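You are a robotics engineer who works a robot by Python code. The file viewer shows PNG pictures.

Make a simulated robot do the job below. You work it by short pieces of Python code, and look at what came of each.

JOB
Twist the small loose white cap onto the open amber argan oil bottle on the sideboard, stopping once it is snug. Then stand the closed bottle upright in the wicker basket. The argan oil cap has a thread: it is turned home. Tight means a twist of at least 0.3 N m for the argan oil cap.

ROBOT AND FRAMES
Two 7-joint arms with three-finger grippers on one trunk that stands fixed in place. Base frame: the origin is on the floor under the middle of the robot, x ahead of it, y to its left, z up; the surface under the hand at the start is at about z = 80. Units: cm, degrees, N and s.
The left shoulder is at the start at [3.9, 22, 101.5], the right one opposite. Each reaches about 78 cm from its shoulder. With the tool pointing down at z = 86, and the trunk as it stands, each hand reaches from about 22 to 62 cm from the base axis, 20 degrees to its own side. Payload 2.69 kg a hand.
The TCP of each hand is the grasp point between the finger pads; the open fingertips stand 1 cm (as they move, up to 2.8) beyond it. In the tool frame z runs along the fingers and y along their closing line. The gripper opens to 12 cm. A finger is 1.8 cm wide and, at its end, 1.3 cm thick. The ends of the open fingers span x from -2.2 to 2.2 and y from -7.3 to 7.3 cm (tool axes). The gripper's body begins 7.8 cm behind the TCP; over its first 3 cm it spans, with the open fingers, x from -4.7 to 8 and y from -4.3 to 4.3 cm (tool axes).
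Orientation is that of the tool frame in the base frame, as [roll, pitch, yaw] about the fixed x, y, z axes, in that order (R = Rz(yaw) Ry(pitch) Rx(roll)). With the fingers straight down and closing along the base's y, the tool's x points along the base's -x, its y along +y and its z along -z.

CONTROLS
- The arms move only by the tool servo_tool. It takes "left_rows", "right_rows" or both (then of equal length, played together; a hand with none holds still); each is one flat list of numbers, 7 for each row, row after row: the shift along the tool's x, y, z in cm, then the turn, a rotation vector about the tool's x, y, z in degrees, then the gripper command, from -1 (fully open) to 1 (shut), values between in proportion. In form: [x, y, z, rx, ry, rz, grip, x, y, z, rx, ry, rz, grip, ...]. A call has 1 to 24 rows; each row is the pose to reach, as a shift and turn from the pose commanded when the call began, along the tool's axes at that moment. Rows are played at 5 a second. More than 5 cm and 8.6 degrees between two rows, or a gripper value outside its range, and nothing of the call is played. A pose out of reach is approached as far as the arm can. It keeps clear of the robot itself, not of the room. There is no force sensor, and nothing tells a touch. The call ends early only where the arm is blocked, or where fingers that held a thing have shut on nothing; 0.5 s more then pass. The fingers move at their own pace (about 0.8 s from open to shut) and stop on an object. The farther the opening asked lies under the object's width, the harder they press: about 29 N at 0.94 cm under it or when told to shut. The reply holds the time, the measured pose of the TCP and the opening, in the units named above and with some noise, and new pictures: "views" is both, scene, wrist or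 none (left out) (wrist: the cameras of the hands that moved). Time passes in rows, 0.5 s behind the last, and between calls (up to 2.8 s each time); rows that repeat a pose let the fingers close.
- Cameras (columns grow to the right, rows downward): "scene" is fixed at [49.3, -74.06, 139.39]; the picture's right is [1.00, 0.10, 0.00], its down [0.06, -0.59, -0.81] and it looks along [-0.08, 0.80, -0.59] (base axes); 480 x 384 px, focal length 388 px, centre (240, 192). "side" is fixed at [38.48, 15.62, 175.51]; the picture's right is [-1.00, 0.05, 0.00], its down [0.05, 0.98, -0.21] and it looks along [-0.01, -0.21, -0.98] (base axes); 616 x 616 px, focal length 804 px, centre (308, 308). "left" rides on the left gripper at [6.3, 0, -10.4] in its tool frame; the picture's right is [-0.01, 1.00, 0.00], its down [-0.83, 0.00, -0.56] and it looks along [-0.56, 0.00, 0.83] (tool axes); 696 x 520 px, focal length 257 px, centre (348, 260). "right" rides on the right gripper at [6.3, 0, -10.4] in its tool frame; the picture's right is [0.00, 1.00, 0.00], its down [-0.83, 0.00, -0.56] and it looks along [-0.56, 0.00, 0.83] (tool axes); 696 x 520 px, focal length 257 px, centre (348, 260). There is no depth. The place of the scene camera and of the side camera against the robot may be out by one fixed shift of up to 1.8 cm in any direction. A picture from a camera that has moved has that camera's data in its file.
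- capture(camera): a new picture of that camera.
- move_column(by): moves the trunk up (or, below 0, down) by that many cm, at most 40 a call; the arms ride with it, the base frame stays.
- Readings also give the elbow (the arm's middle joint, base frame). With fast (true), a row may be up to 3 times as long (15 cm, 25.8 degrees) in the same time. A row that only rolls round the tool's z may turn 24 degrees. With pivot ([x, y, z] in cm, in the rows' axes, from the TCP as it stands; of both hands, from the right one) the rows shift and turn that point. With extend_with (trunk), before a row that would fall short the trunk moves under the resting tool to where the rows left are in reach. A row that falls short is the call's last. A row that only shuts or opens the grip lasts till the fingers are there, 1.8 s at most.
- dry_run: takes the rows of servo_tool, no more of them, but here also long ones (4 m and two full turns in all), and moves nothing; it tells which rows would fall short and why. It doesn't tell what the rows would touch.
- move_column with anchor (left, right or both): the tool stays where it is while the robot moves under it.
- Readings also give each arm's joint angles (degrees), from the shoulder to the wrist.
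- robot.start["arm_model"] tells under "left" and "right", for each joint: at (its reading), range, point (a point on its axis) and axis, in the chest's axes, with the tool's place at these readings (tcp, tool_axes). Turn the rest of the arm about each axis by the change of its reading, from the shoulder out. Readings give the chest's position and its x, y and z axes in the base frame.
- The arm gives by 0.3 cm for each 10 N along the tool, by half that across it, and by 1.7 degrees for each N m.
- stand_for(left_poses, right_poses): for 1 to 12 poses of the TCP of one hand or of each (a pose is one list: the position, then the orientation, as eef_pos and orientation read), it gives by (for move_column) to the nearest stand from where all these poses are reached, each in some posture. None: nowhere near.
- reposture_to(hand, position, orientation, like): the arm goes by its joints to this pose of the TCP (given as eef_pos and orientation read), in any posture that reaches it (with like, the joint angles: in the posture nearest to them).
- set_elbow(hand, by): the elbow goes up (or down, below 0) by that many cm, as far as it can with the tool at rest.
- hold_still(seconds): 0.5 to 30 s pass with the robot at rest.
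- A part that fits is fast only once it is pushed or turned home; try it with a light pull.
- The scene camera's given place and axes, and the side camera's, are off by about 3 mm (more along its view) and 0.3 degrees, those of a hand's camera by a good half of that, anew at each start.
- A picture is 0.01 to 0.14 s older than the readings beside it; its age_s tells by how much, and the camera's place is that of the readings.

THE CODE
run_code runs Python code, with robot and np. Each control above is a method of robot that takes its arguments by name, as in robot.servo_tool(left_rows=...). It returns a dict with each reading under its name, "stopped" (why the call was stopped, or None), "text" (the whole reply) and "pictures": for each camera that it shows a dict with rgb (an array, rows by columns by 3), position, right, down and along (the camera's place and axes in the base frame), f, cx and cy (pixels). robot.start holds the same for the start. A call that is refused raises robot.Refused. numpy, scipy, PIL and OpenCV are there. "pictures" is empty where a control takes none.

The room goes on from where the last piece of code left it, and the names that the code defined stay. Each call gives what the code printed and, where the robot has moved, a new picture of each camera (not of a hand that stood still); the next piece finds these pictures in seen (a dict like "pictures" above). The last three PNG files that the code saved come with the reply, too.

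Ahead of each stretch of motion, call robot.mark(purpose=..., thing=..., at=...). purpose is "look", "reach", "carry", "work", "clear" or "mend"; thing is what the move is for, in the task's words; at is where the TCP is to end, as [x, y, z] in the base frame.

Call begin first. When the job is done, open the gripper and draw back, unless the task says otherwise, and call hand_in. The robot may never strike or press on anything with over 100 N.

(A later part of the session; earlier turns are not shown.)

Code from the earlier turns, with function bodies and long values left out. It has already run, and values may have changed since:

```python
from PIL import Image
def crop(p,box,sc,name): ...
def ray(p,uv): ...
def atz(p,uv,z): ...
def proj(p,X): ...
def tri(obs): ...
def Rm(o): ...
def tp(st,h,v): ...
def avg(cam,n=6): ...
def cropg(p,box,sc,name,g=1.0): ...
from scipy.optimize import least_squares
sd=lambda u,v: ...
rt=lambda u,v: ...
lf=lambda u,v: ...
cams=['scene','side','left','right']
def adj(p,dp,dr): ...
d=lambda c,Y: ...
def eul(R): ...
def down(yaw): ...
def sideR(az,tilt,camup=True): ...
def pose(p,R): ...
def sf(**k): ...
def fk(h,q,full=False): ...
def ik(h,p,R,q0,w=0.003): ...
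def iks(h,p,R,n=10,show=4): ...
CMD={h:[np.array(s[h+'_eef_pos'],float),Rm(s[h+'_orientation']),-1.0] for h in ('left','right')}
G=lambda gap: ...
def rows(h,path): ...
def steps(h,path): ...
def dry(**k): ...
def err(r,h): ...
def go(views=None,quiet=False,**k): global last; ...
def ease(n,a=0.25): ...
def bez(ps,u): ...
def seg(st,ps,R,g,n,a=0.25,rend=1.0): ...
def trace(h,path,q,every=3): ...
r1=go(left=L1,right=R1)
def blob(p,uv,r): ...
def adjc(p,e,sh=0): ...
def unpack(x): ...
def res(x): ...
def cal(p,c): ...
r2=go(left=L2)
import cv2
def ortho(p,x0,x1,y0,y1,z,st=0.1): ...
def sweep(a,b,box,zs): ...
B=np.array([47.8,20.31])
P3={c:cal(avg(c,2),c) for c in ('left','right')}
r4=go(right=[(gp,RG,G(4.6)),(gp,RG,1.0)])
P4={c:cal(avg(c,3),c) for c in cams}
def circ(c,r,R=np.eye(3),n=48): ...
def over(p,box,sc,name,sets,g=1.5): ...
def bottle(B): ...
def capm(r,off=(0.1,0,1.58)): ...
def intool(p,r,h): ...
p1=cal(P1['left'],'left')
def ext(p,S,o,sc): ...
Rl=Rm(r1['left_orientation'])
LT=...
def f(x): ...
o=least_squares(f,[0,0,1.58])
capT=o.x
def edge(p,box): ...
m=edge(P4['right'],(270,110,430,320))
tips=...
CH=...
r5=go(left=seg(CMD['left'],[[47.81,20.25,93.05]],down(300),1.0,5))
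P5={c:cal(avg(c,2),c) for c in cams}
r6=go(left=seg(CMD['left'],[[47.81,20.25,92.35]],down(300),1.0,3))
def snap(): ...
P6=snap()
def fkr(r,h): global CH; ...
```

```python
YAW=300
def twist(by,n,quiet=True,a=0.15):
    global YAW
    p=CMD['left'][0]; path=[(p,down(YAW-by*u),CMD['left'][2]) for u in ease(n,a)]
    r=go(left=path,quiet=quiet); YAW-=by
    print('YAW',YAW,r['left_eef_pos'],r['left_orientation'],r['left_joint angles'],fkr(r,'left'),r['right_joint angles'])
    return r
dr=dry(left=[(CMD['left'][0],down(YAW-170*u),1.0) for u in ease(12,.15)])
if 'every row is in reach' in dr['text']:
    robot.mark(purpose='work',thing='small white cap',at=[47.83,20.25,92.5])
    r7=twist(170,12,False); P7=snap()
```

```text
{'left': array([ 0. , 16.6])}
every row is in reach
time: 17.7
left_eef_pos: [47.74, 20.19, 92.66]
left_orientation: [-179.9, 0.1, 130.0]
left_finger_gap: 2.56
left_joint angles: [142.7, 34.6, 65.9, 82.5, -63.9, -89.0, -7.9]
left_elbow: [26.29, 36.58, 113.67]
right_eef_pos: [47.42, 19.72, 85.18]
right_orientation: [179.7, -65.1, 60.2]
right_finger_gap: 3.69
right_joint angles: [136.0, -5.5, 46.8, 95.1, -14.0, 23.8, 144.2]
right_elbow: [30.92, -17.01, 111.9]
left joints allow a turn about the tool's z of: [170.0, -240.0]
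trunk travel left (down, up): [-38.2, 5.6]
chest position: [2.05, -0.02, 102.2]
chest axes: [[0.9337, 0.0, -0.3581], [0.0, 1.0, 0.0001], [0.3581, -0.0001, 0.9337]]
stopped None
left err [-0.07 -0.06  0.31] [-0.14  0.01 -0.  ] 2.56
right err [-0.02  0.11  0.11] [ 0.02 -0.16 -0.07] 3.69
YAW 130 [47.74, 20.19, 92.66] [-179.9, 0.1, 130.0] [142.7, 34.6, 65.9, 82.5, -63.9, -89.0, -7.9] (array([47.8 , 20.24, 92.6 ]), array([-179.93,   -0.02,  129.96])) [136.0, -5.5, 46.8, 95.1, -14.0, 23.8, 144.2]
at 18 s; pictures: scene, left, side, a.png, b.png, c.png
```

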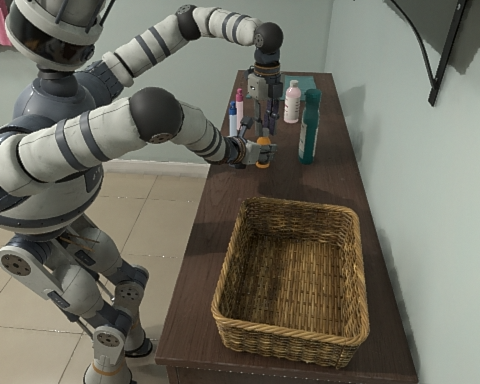

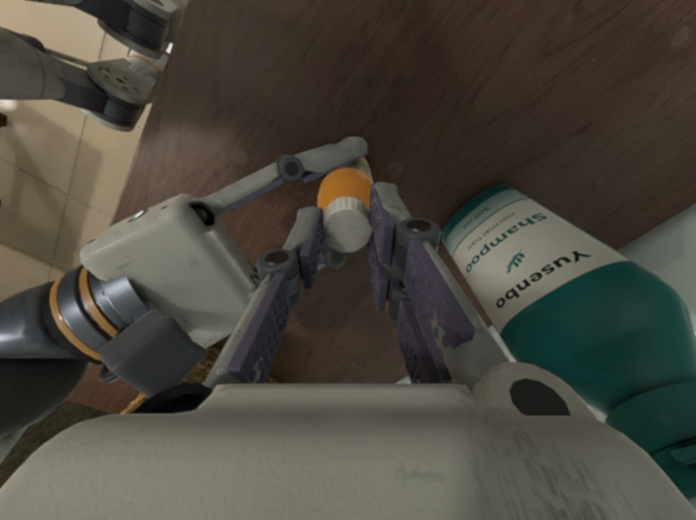

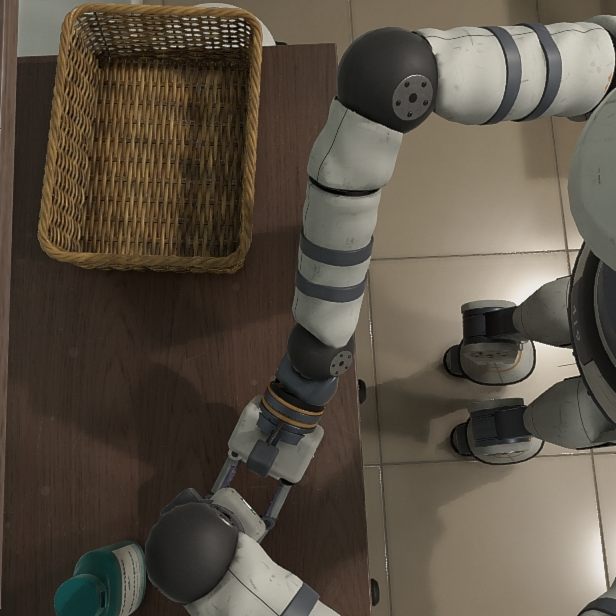

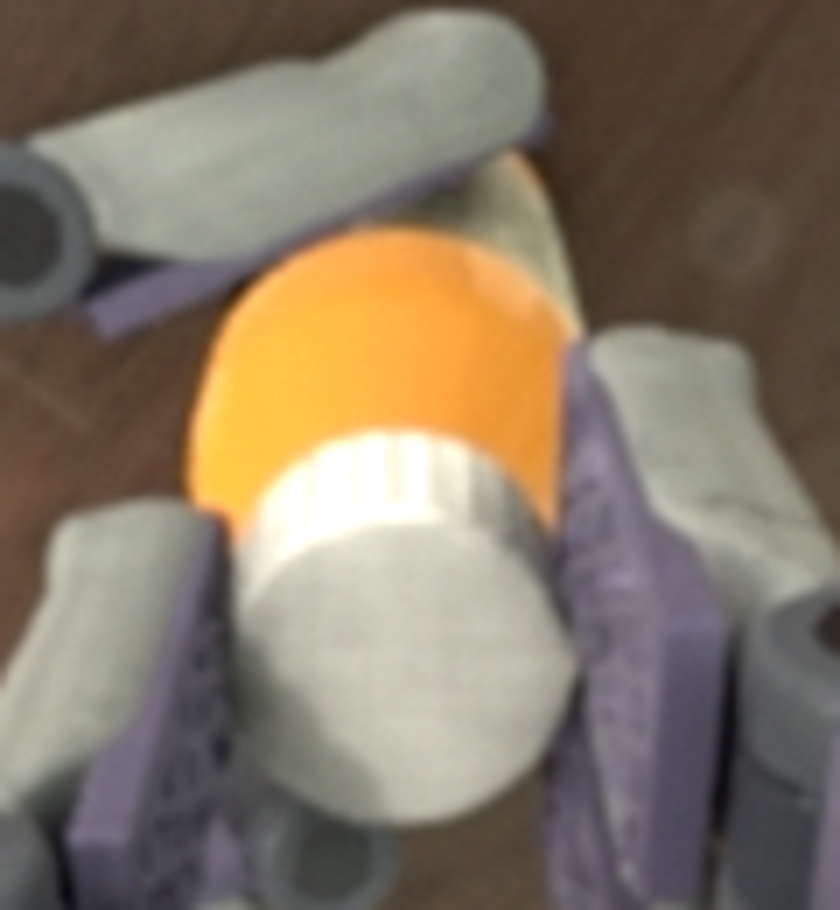

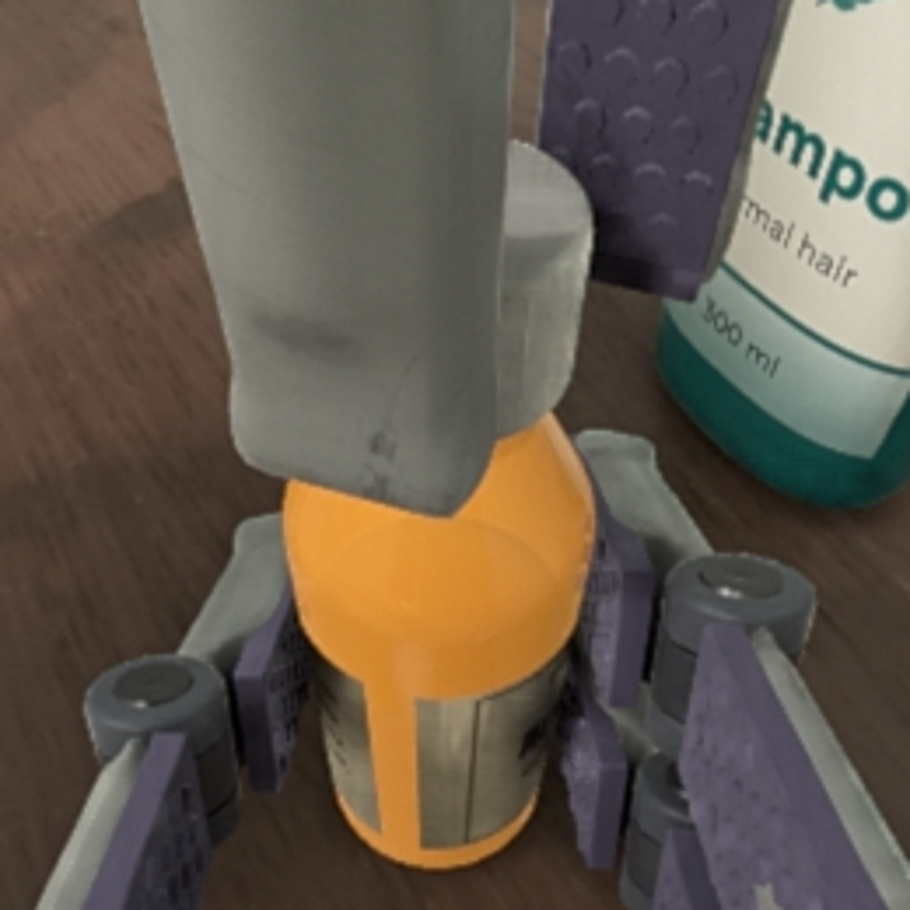

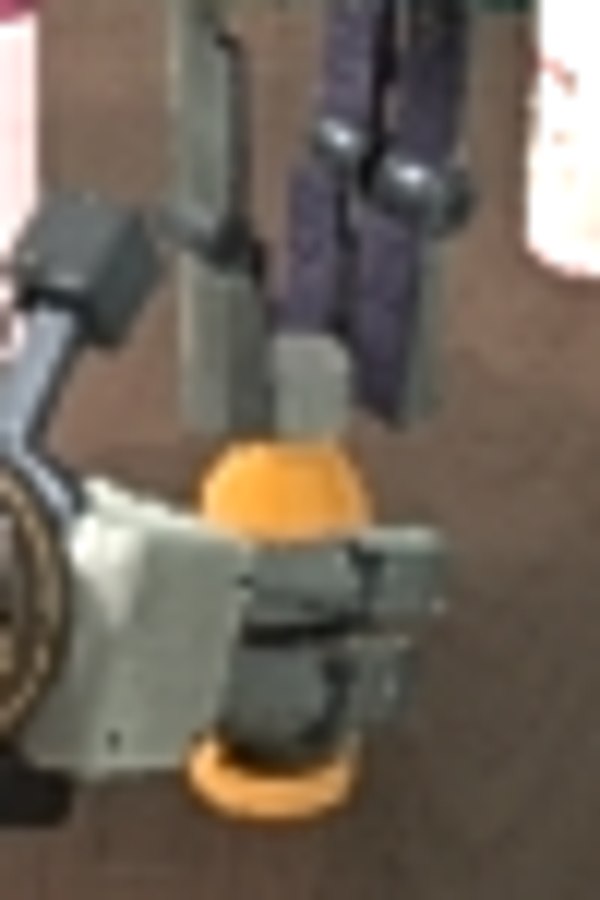

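```python
robot.mark(purpose='work',thing='small white cap',at=[47.8,20.25,92.45])
for by,n in ((90,7),(25,3),(25,3),(25,3)):
    r8=twist(by,n)
    if r8['stopped'] or err(r8,'left')[1][2]>0.35: break
print(r8['text']); P8=snap()
```

```text
left err [-0.01  0.02  0.31] [ 0.15  0.13 -0.2 ] 2.56
right err [0.06 0.14 0.13] [ 0.19 -0.06 -0.31] 3.69
YAW 40 [47.8, 20.27, 92.66] [-179.8, 0.0, 39.8] [136.9, 36.0, 74.7, 82.5, -69.4, -93.6, -95.9] (array([47.81, 20.08, 92.57]), array([-179.78,   -0.01,   39.82])) [135.2, -5.3, 47.0, 94.7, -14.5, 23.7, 144.3]
left err [0.02 0.06 0.29] [-0.01  0.41 -0.1 ] 2.56
right err [0.07 0.13 0.13] [ 0.04  0.07 -0.22] 3.69
YAW 15 [47.83, 20.31, 92.64] [-179.9, 0.4, 14.9] [135.3, 36.3, 77.1, 82.1, -70.7, -95.1, -120.7] (array([47.84, 20.22, 92.5 ]), array([-179.74,    0.38,   14.93])) [135.4, -5.3, 47.0, 94.7, -14.3, 23.6, 144.3]
left err [-0.02  0.06  0.27] [ 0.31  0.05 -0.1 ] 2.56
right err [0.04 0.12 0.13] [ 0.17 -0.1  -0.2 ] 3.69
YAW -10 [47.79, 20.31, 92.62] [-179.7, 0.1, -10.1] [135.0, 36.6, 78.7, 82.7, -71.7, -95.9, -145.0] (array([47.69, 20.28, 92.61]), array([-179.72,    0.12,  -10.1 ])) [136.0, -5.3, 47.0, 95.2, -14.1, 23.8, 144.2]
left err [-0.01 -0.04  0.16] [ 0.17  0.25 -0.4 ] 2.56
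right err [0.05 0.11 0.13] [ 0.21  0.17 -0.06] 3.69
YAW -35 [47.8, 20.21, 92.51] [180.0, 0.3, -35.4] [133.0, 36.7, 81.0, 82.2, -73.0, -97.1, -170.2] (array([47.88, 20.24, 92.41]), array([179.95,   0.39, -35.31])) [135.5, -5.2, 47.1, 94.9, -14.3, 23.6, 144.3]
time: 22.4
left_eef_pos: [47.8, 20.21, 92.51]
left_orientation: [180.0, 0.3, -35.4]
left_finger_gap: 2.56
left_joint angles: [133.0, 36.7, 81.0, 82.2, -73.0, -97.1, -170.2]
left_elbow: [27.2, 37.14, 110.73]
right_eef_pos: [47.49, 19.72, 85.2]
right_orientation: [-179.4, -65.1, 59.4]
right_finger_gap: 3.69
right_joint angles: [135.5, -5.2, 47.1, 94.9, -14.3, 23.6, 144.3]
right_elbow: [30.85, -17.63, 111.81]
left joints allow a turn about the tool's z of: [0.0, -360.0]
trunk travel left (down, up): [-38.2, 5.6]
chest position: [2.1, -0.09, 102.19]
chest axes: [[0.9342, 0.0001, -0.3568], [0.0, 1.0, 0.0002], [0.3568, -0.0002, 0.9342]]
at 22 s; pictures: scene, left, side, a.png, b.png, c.png
```

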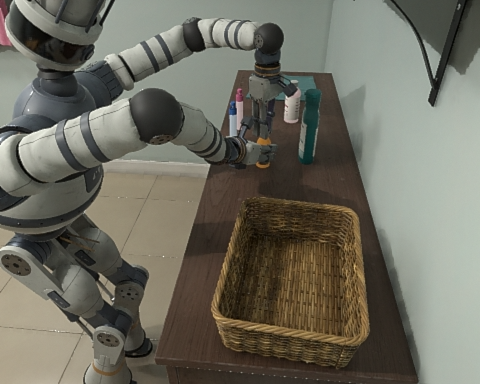

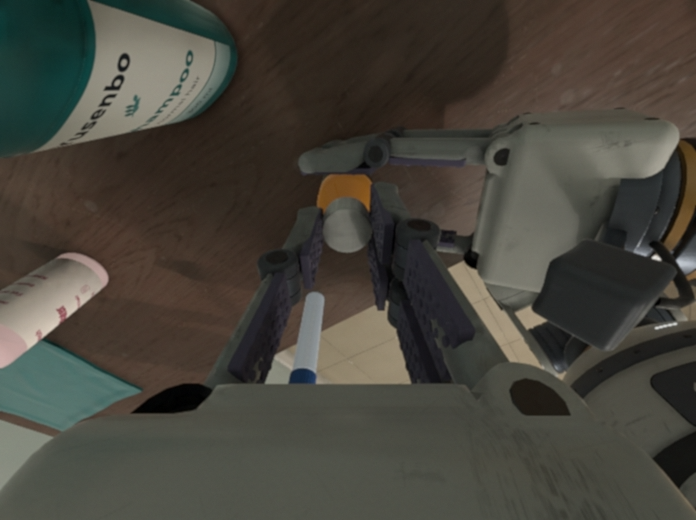

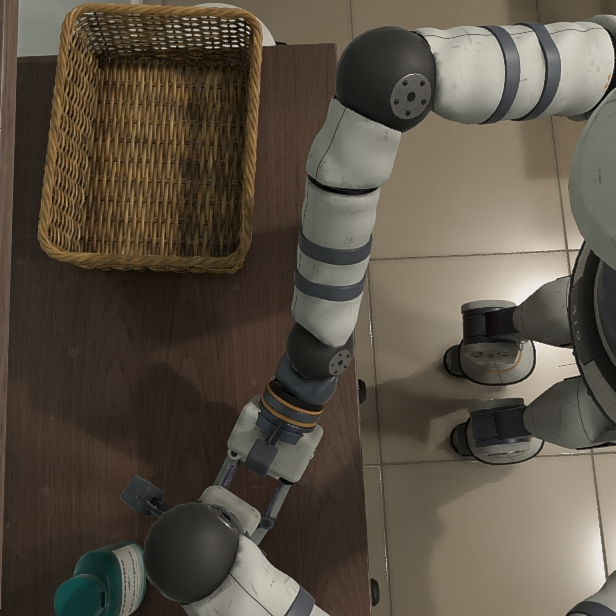

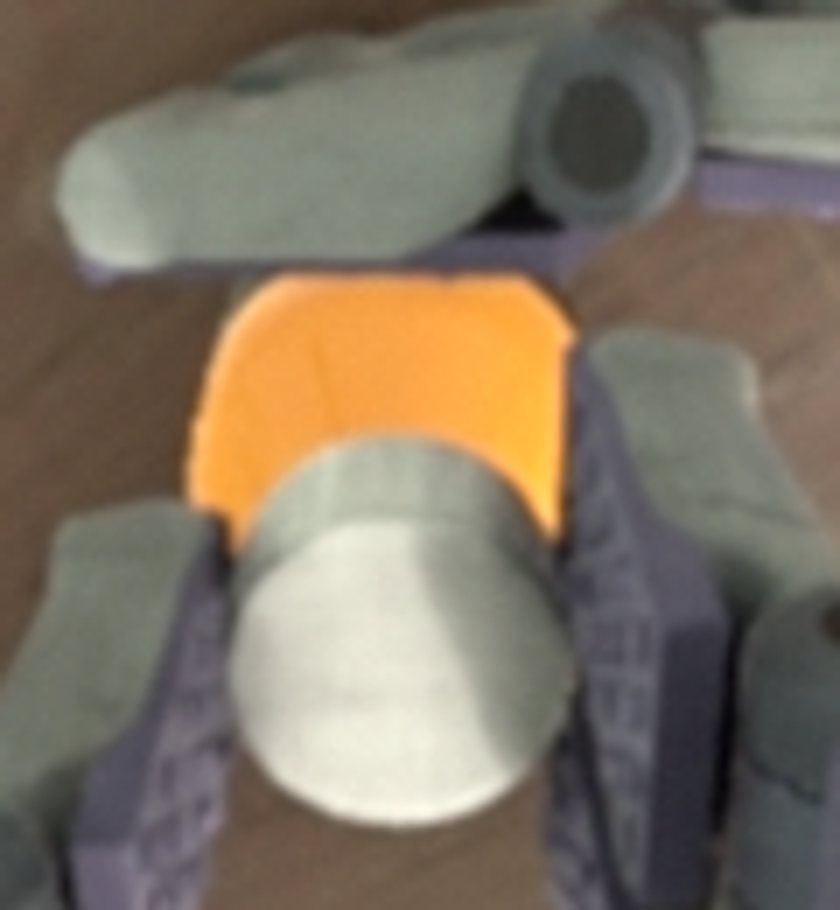

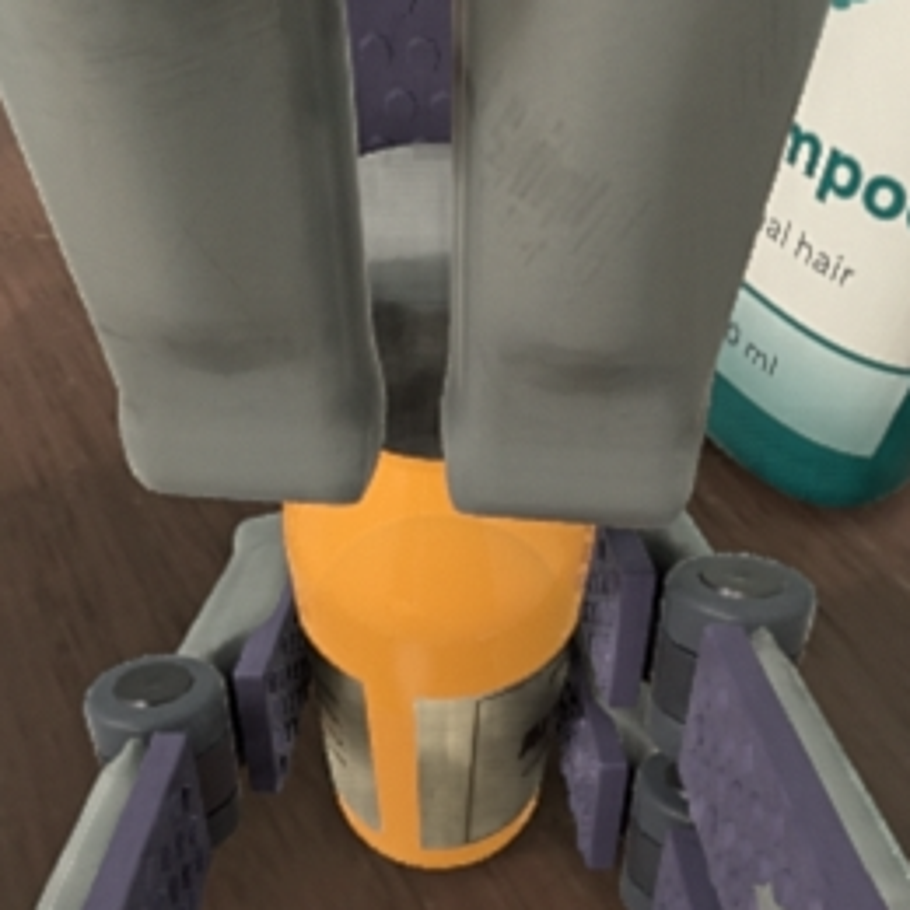

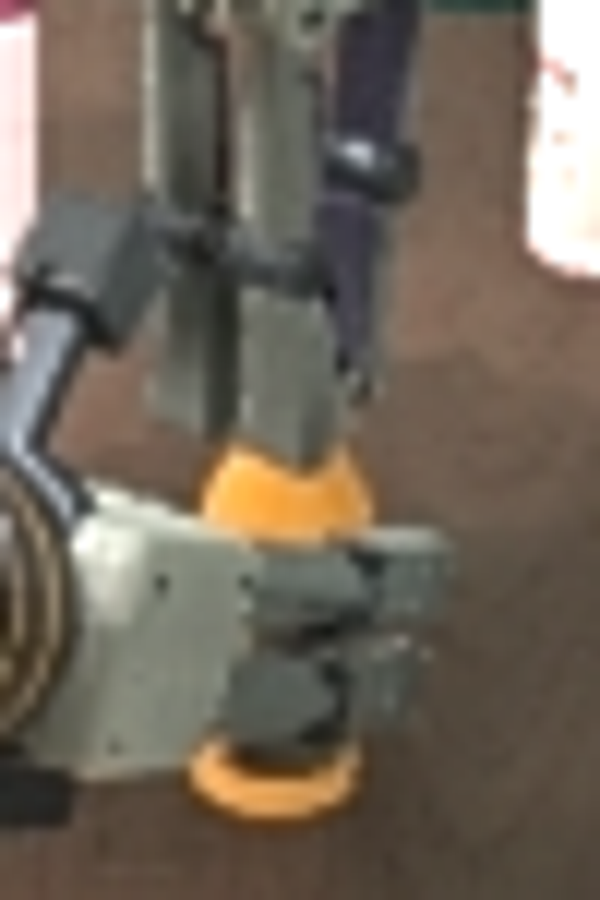

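```python
p=CMD['left'][0]; g=G(4.0)
rw=[0,0,0,0,0,0,g]
for u in ease(13,.15): rw+=[0,0,0,0,0,float(-240*u),g]
rw+=[0,0,0,0,0,-240.0,1.0]
dr=robot.dry_run(left_rows=rw); print(dr['text'])
if 'every row is in reach' in dr['text']:
    robot.mark(purpose='work',thing='small white cap',at=[47.8,20.25,92.4])
    r9=robot.servo_tool(left_rows=rw); YAW+=240; CMD['left']=[p,down(YAW),1.0]
    print(r9['text'],r9['stopped'],err(r9,'left')); P9=snap()
```

```text
every row is in reach
time: 26.8
left_eef_pos: [47.77, 20.32, 92.38]
left_orientation: [-179.9, 0.0, -155.1]
left_finger_gap: 2.56
left_joint angles: [147.7, 32.3, 56.8, 82.7, -58.2, -83.9, 64.3]
left_elbow: [25.49, 35.8, 115.82]
right_eef_pos: [47.45, 19.74, 85.2]
right_orientation: [180.0, -65.2, 60.1]
right_finger_gap: 3.69
right_joint angles: [135.5, -5.2, 47.1, 95.0, -14.5, 23.8, 144.2]
right_elbow: [30.85, -17.63, 111.81]
left joints allow a turn about the tool's z of: [240.0, -170.0]
trunk travel left (down, up): [-38.2, 5.6]
chest position: [2.11, -0.07, 102.19]
chest axes: [[0.9341, 0.0, -0.3571], [0.0, 1.0, 0.0], [0.3571, 0.0, 0.9341]] None (array([-0.04,  0.07,  0.03]), array([-0.09, -0.04, -0.1 ]))
at 27 s; pictures: scene, left, side, a.png, b.png, c.png
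```

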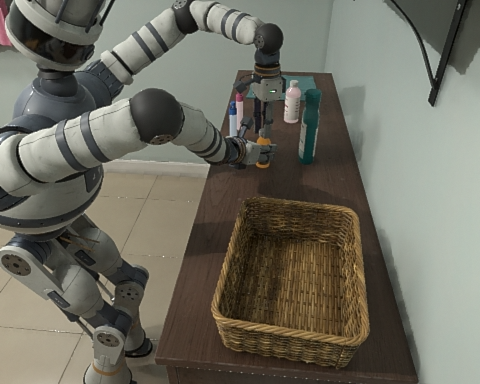

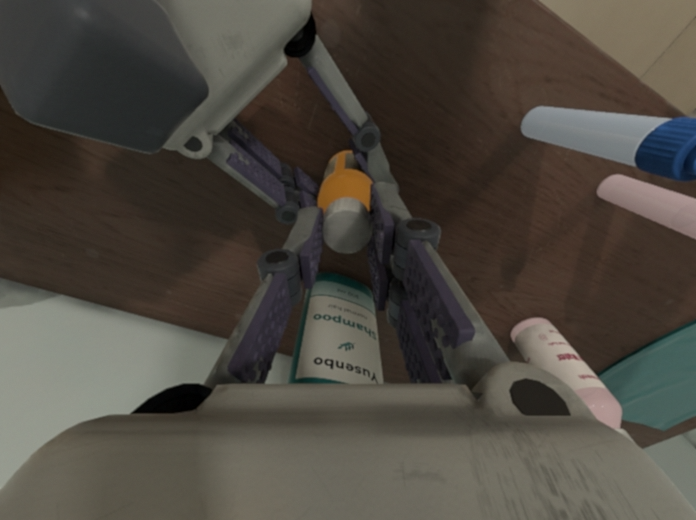

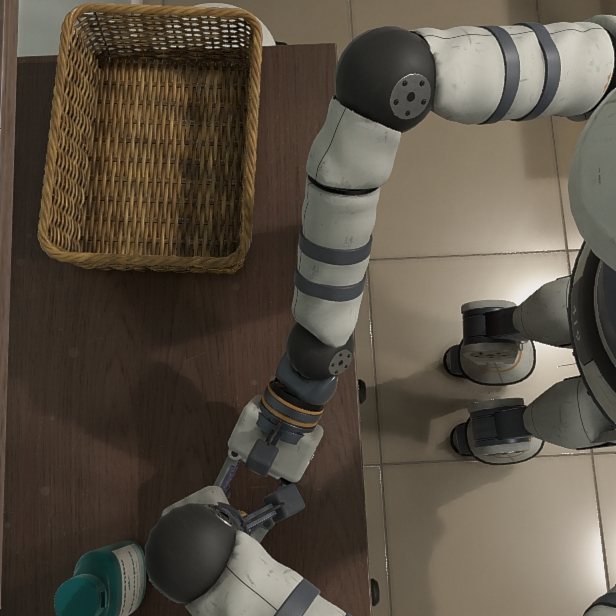

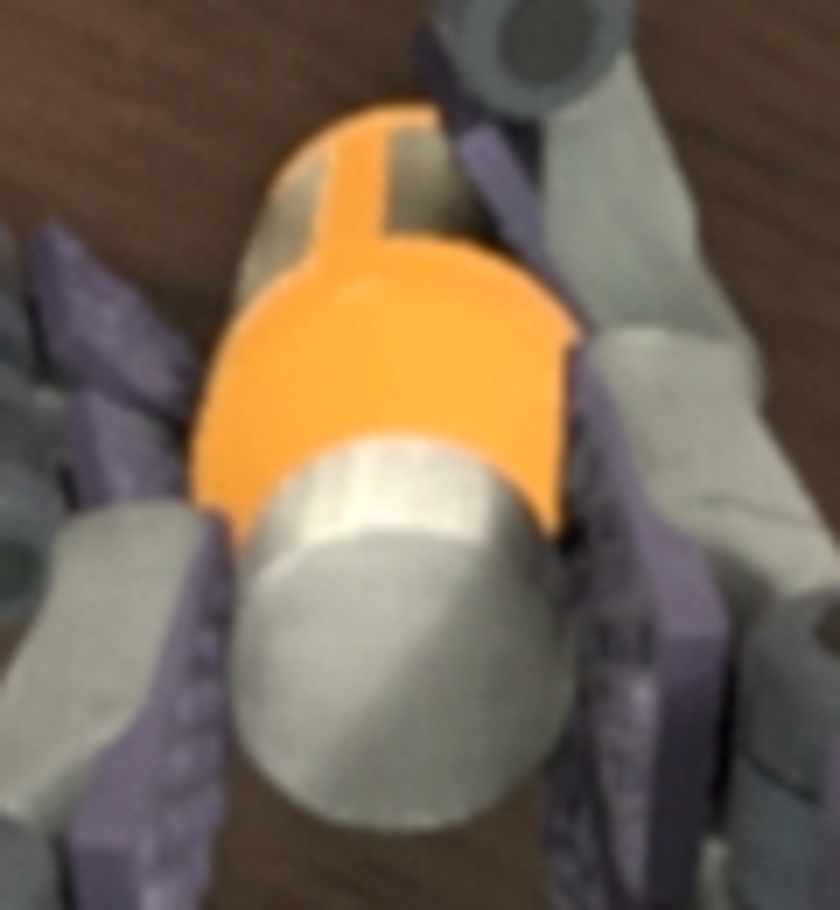

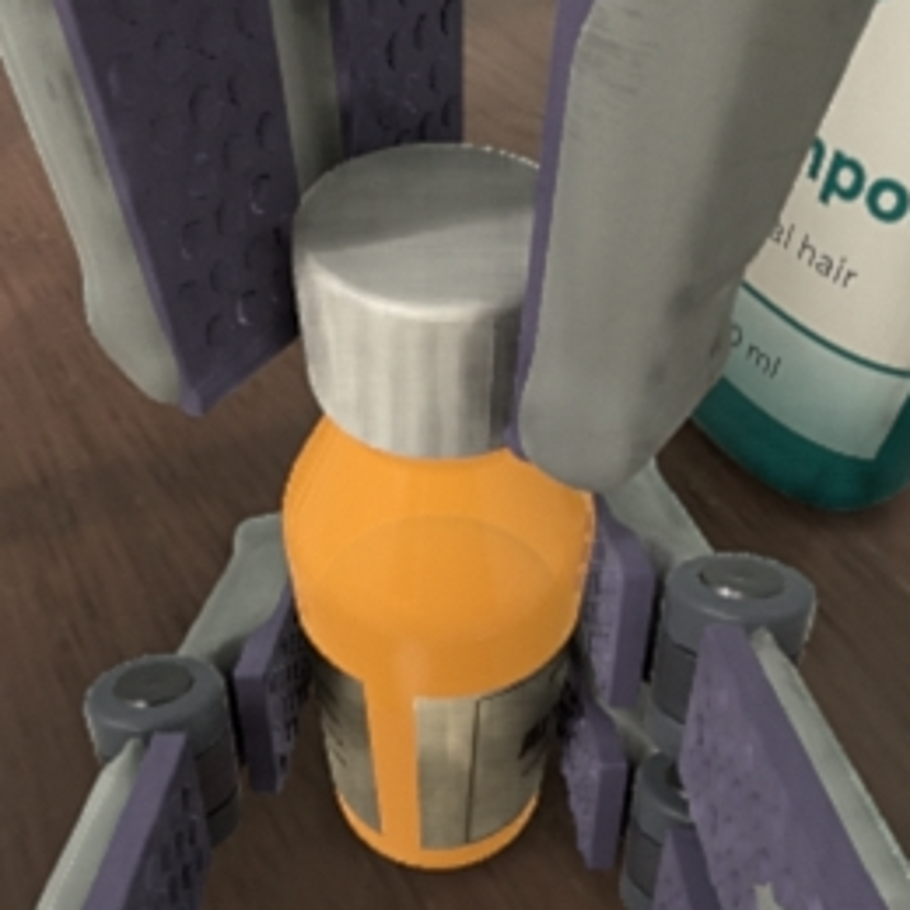

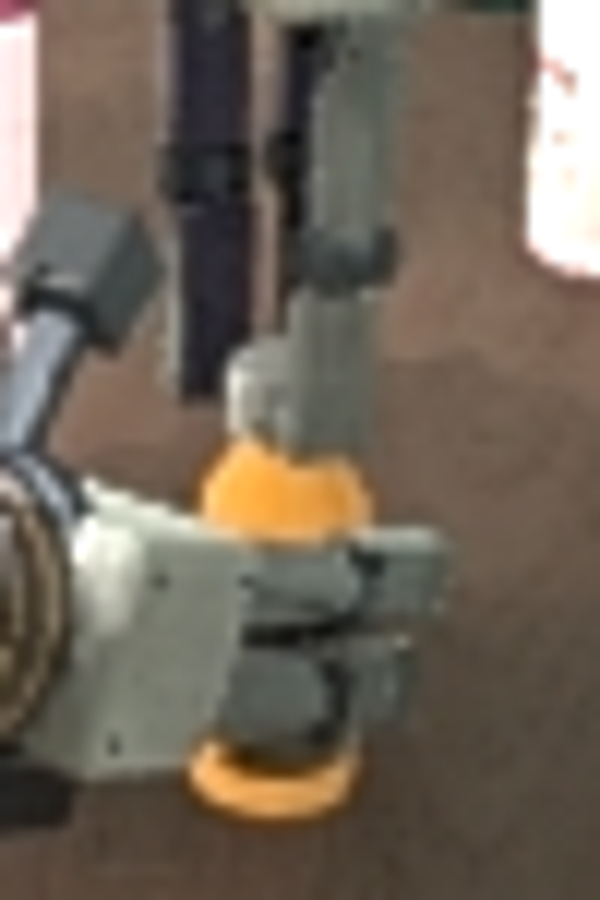

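```python
def twist2(by,n,dz):
    global YAW
    p=CMD['left'][0]; path=[(p-[0,0,dz*u],down(YAW-by*u),1.0) for u in np.arange(1,n+1)/n]
    r=go(left=path,quiet=True); YAW-=by
    print('YAW',YAW,r['left_eef_pos'],r['left_orientation'],fkr(r,'left'))
    return r
robot.mark(purpose='work',thing='small white cap',at=[47.8,20.25,92.3])
H=[P9['right']]
for i in range(7):
    r10=twist2(25,3,0.1 if i==0 else 0.02); H.append(avg('right',1))
    if r10['stopped'] or err(r10,'left')[1][2]>0.25: break
print(r10['text']); P10=snap()
```

```text
left err [-0.02  0.03  0.1 ] [-0.2  0.  -0.2] 2.56
right err [0.04 0.11 0.12] [ 0.24 -0.19  0.01] 3.69
YAW 180 [47.79, 20.28, 92.35] [-179.8, 0.0, 179.8] (array([47.92, 20.16, 92.34]), array([-179.78,   -0.02,  179.8 ]))
left err [-0.04  0.07  0.1 ] [-0.32  0.26 -0.4 ] 2.56
right err [0.03 0.17 0.12] [ 0.   -0.2  -0.16] 3.69
YAW 155 [47.77, 20.32, 92.33] [-179.6, -0.1, 154.6] (array([47.86, 20.19, 92.33]), array([-179.72,   -0.08,  154.68]))
left err [-0.01  0.    0.11] [-0.41  0.18 -0.4 ] 2.56
right err [0.02 0.17 0.12] [ 0.03 -0.36 -0.23] 3.69
YAW 130 [47.8, 20.25, 92.32] [-179.6, 0.2, 129.6] (array([47.8 , 20.18, 92.27]), array([-179.68,    0.19,  129.63]))
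left err [0.01 0.01 0.12] [-0.32  0.43 -0.3 ] 2.56
right err [0.06 0.18 0.12] [-0.04 -0.27 -0.14] 3.69
YAW 105 [47.82, 20.26, 92.31] [-179.5, 0.2, 104.7] (array([47.86, 20.35, 92.18]), array([-179.5 ,    0.22,  104.75]))
left err [ 0.   -0.03  0.12] [0.09 0.49 0.1 ] 2.56
right err [0.08 0.14 0.12] [ 0.   -0.2  -0.06] 3.69
YAW 80 [47.81, 20.22, 92.29] [-179.5, 0.0, 80.1] (array([47.84, 20.28, 92.15]), array([-179.66,    0.12,   79.95]))
left err [-0.2   0.02  0.12] [ 0.15  0.38 -0.1 ] 2.56
right err [0.08 0.13 0.12] [ 0.07 -0.28 -0.15] 3.69
YAW 55 [47.61, 20.27, 92.27] [-179.6, 0.1, 54.9] (array([47.8 , 20.34, 92.12]), array([-179.59,   -0.04,   55.05]))
left err [-0.2   0.05  0.12] [ 0.3   0.29 -0.2 ] 2.56
right err [0.08 0.12 0.12] [ 0.   -0.2  -0.06] 3.69
YAW 30 [47.61, 20.3, 92.25] [-179.6, 0.1, 29.8] (array([47.82, 20.35, 92.13]), array([-179.65,    0.13,   29.76]))
time: 33.9
left_eef_pos: [47.61, 20.3, 92.25]
left_orientation: [-179.6, 0.1, 29.8]
left_finger_gap: 2.56
left_joint angles: [136.7, 36.2, 75.2, 82.6, -69.8, -93.9, -105.9]
left_elbow: [26.88, 36.73, 111.64]
right_eef_pos: [47.52, 19.73, 85.19]
right_orientation: [179.6, -65.1, 60.3]
right_finger_gap: 3.69
right_joint angles: [135.9, -5.3, 46.9, 95.1, -14.1, 23.9, 144.1]
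right_elbow: [31.0, -17.38, 111.86]
left joints allow a turn about the tool's z of: [70.0, -340.0]
trunk travel left (down, up): [-38.2, 5.6]
chest position: [2.1, 0.05, 102.03]
chest axes: [[0.9333, 0.0, -0.3592], [0.0, 1.0, 0.0], [0.3592, 0.0, 0.9333]]
at 34 s; pictures: scene, left, side, a.png, b.png, c.png
```

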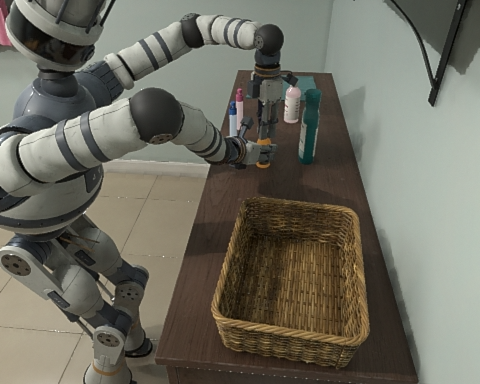

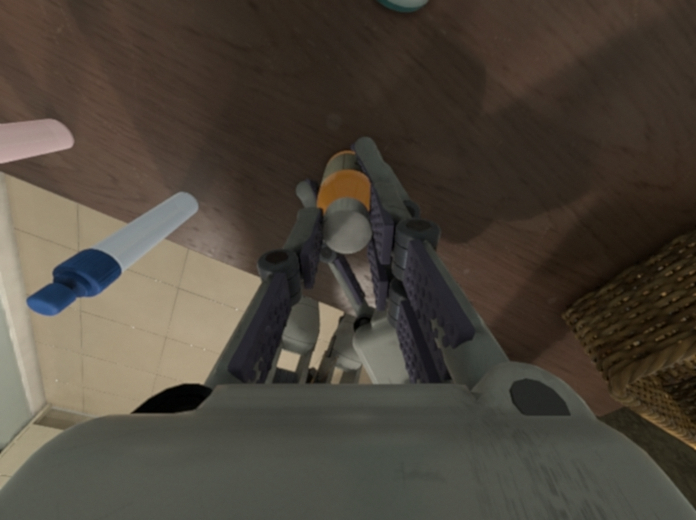

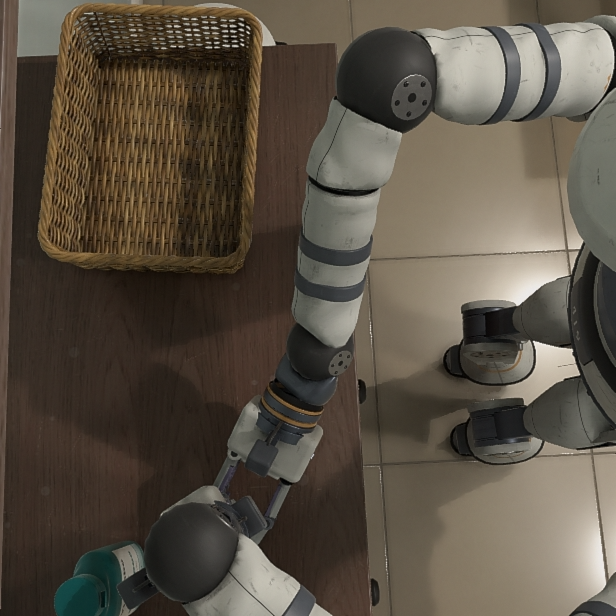

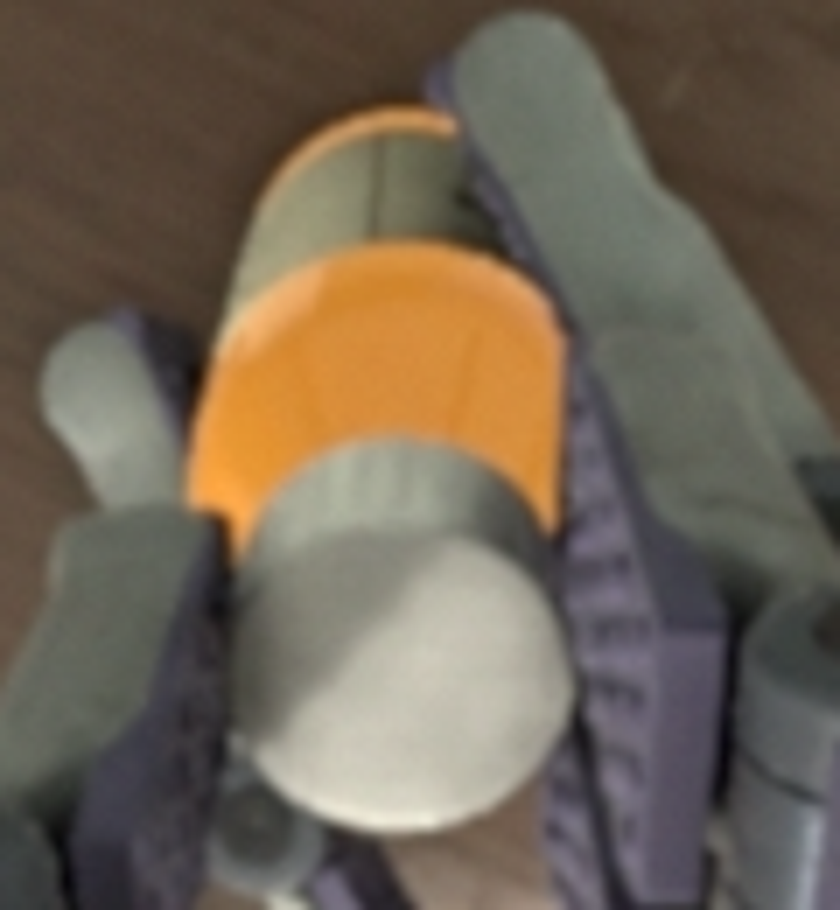

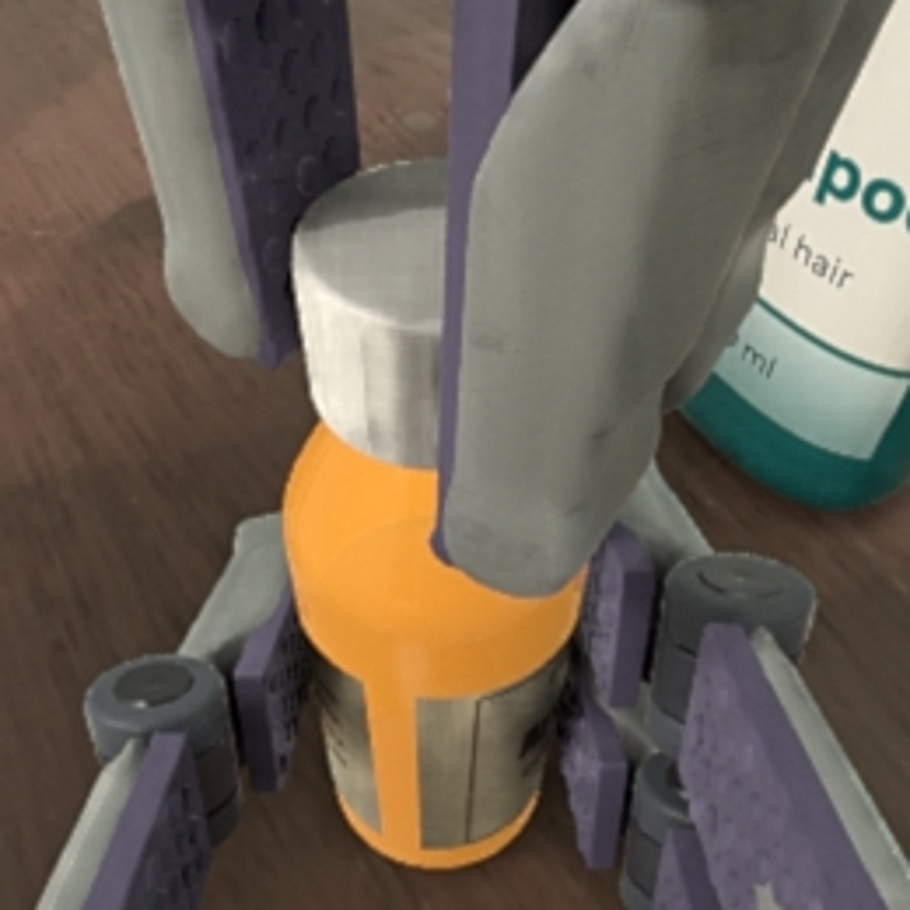

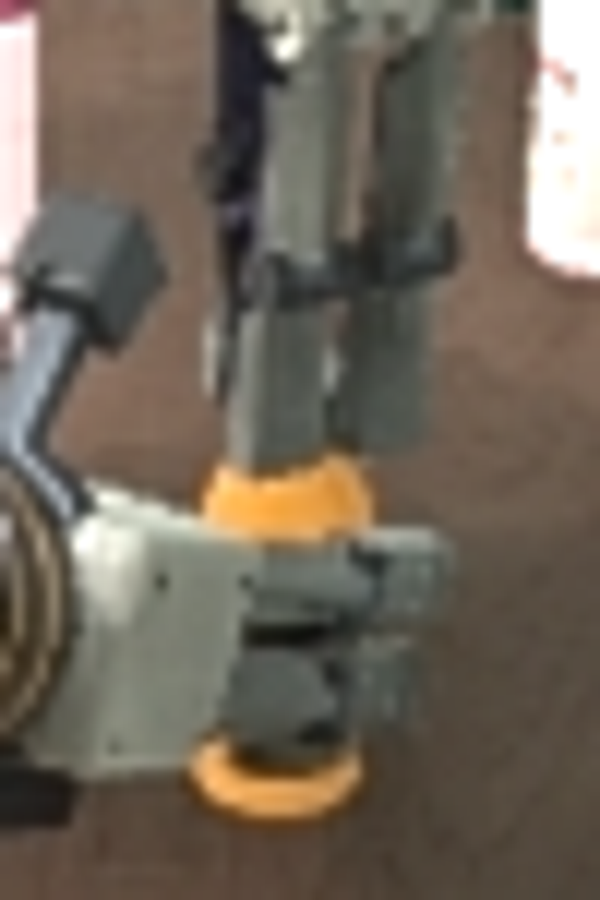

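```python
ims=[cv2.resize(np.clip(np.asarray(h['rgb'])[85:215,285:405]*1.5,0,255).astype('uint8'),None,fx=3,fy=3,interpolation=cv2.INTER_CUBIC) for h in H]
Image.fromarray(np.vstack([np.hstack(ims[:4]),np.hstack(ims[4:8])])).save('a.png')
for z in (90.55,90.7,90.8): print('mouth',z,ext(P4['right'],circ([*B,z],1.06,n=360),(0,0),1))
for z in (89.2,89.4,89.6,90.7,90.9,91.1,91.3): print('cap',z,ext(P4['right'],circ([*B,z],1.33,n=360),(0,0),1))
print(60+np.array([143,312,459,160,330,469])/3.5)
```

```text
mouth 90.55 [314.74 120.44 380.86 160.61]
mouth 90.7 [314.21 116.06 381.38 156.28]
mouth 90.8 [313.85 113.07 381.73 153.3 ]
cap 89.2 [311.42 150.39 384.27 199.75]
cap 89.4 [310.73 145.8  384.94 195.4 ]
cap 89.6 [310.03 141.06 385.64 190.87]
cap 90.7 [305.6  111.67 389.99 162.26]
cap 90.9 [304.68 105.64 390.89 156.26]
cap 91.1 [303.73  99.37 391.83 149.98]
cap 91.3 [302.72  92.84 392.82 143.39]
[100.86 149.14 191.14 105.71 154.29 194.  ]
at 34 s; pictures: a.png
```

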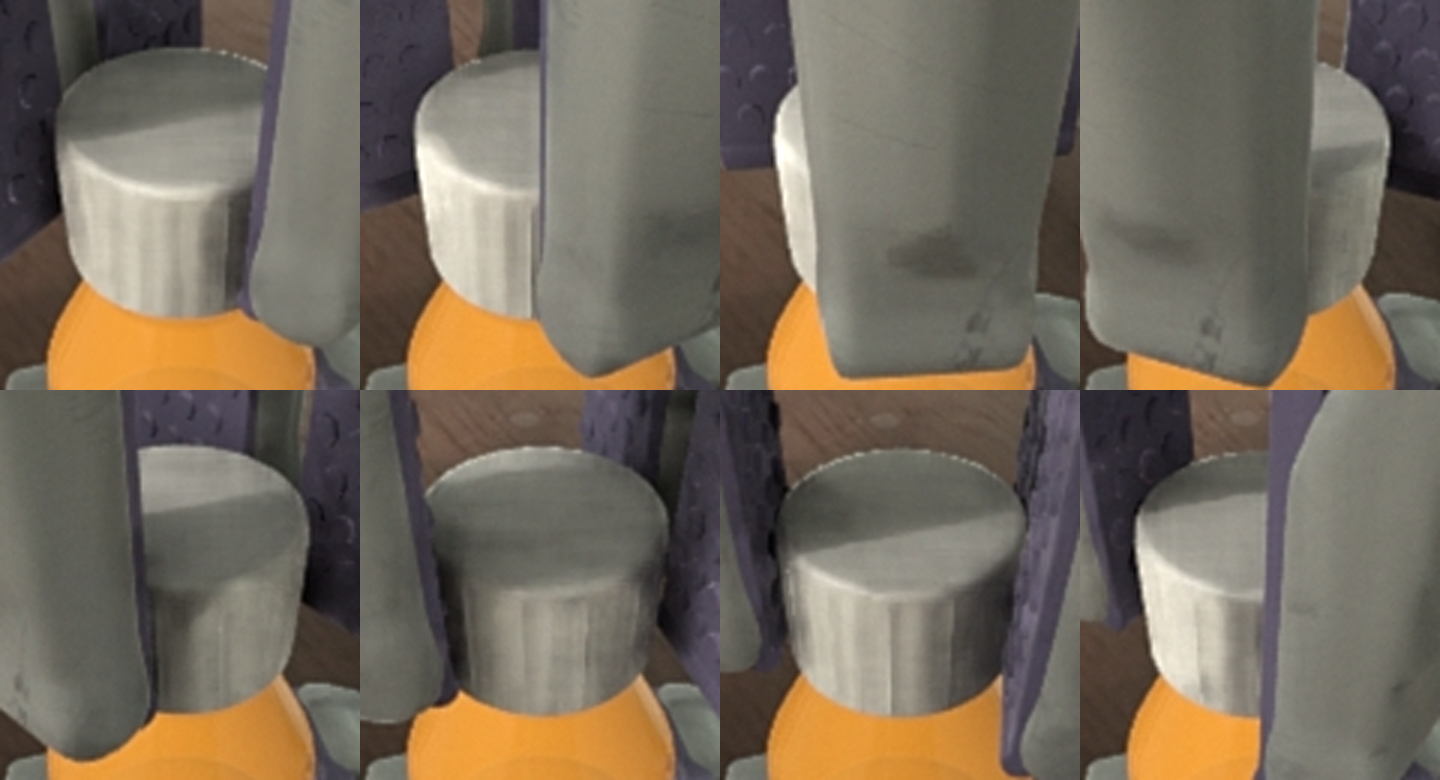

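```python
robot.mark(purpose='work',thing='small white cap',at=[47.8,20.25,92.2])
H=[P10['right']]
for i in range(3):
    r11=twist2(21,3,0.02); H.append(avg('right',1))
    if r11['stopped'] or err(r11,'left')[1][2]>0.25: break
print(r11['text']); P11=snap()
def strip(H,name='c.png'):
    Image.fromarray(np.hstack([cv2.resize(np.clip(np.asarray(h['rgb'])[85:315,285:405]*1.5,0,255).astype('uint8'),None,fx=3,fy=3,interpolation=cv2.INTER_CUBIC) for h in H[-4:]])).save(name)
strip(H)
```

```text
left err [-0.17  0.06  0.12] [0.3  0.05 0.4 ] 2.5
right err [0.08 0.11 0.12] [ 0.13 -0.17 -0.68] 3.69
YAW 9 [47.64, 20.31, 92.23] [-179.7, 0.0, 9.4] (array([47.82, 20.34, 92.09]), array([-179.68,   -0.04,    9.55]))
time: 34.9
left_eef_pos: [47.64, 20.31, 92.23]
left_orientation: [-179.7, 0.0, 9.4]
left_finger_gap: 2.5
left_joint angles: [135.0, 36.6, 77.6, 82.9, -71.5, -94.9, -125.5]
left_elbow: [27.23, 37.23, 111.41]
right_eef_pos: [47.52, 19.72, 85.19]
right_orientation: [179.8, -65.2, 59.5]
right_finger_gap: 3.69
right_joint angles: [136.0, -5.7, 46.6, 95.2, -13.3, 24.6, 144.3]
right_elbow: [30.98, -17.26, 111.91]
left joints allow a turn about the tool's z of: [40.0, -360.0]
trunk travel left (down, up): [-38.2, 5.6]
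chest position: [2.06, 0.04, 102.1]
chest axes: [[0.934, 0.0, -0.3573], [0.0, 1.0, 0.0001], [0.3573, -0.0001, 0.934]]
at 35 s; pictures: scene, left, side, a.png, b.png, c.png
```

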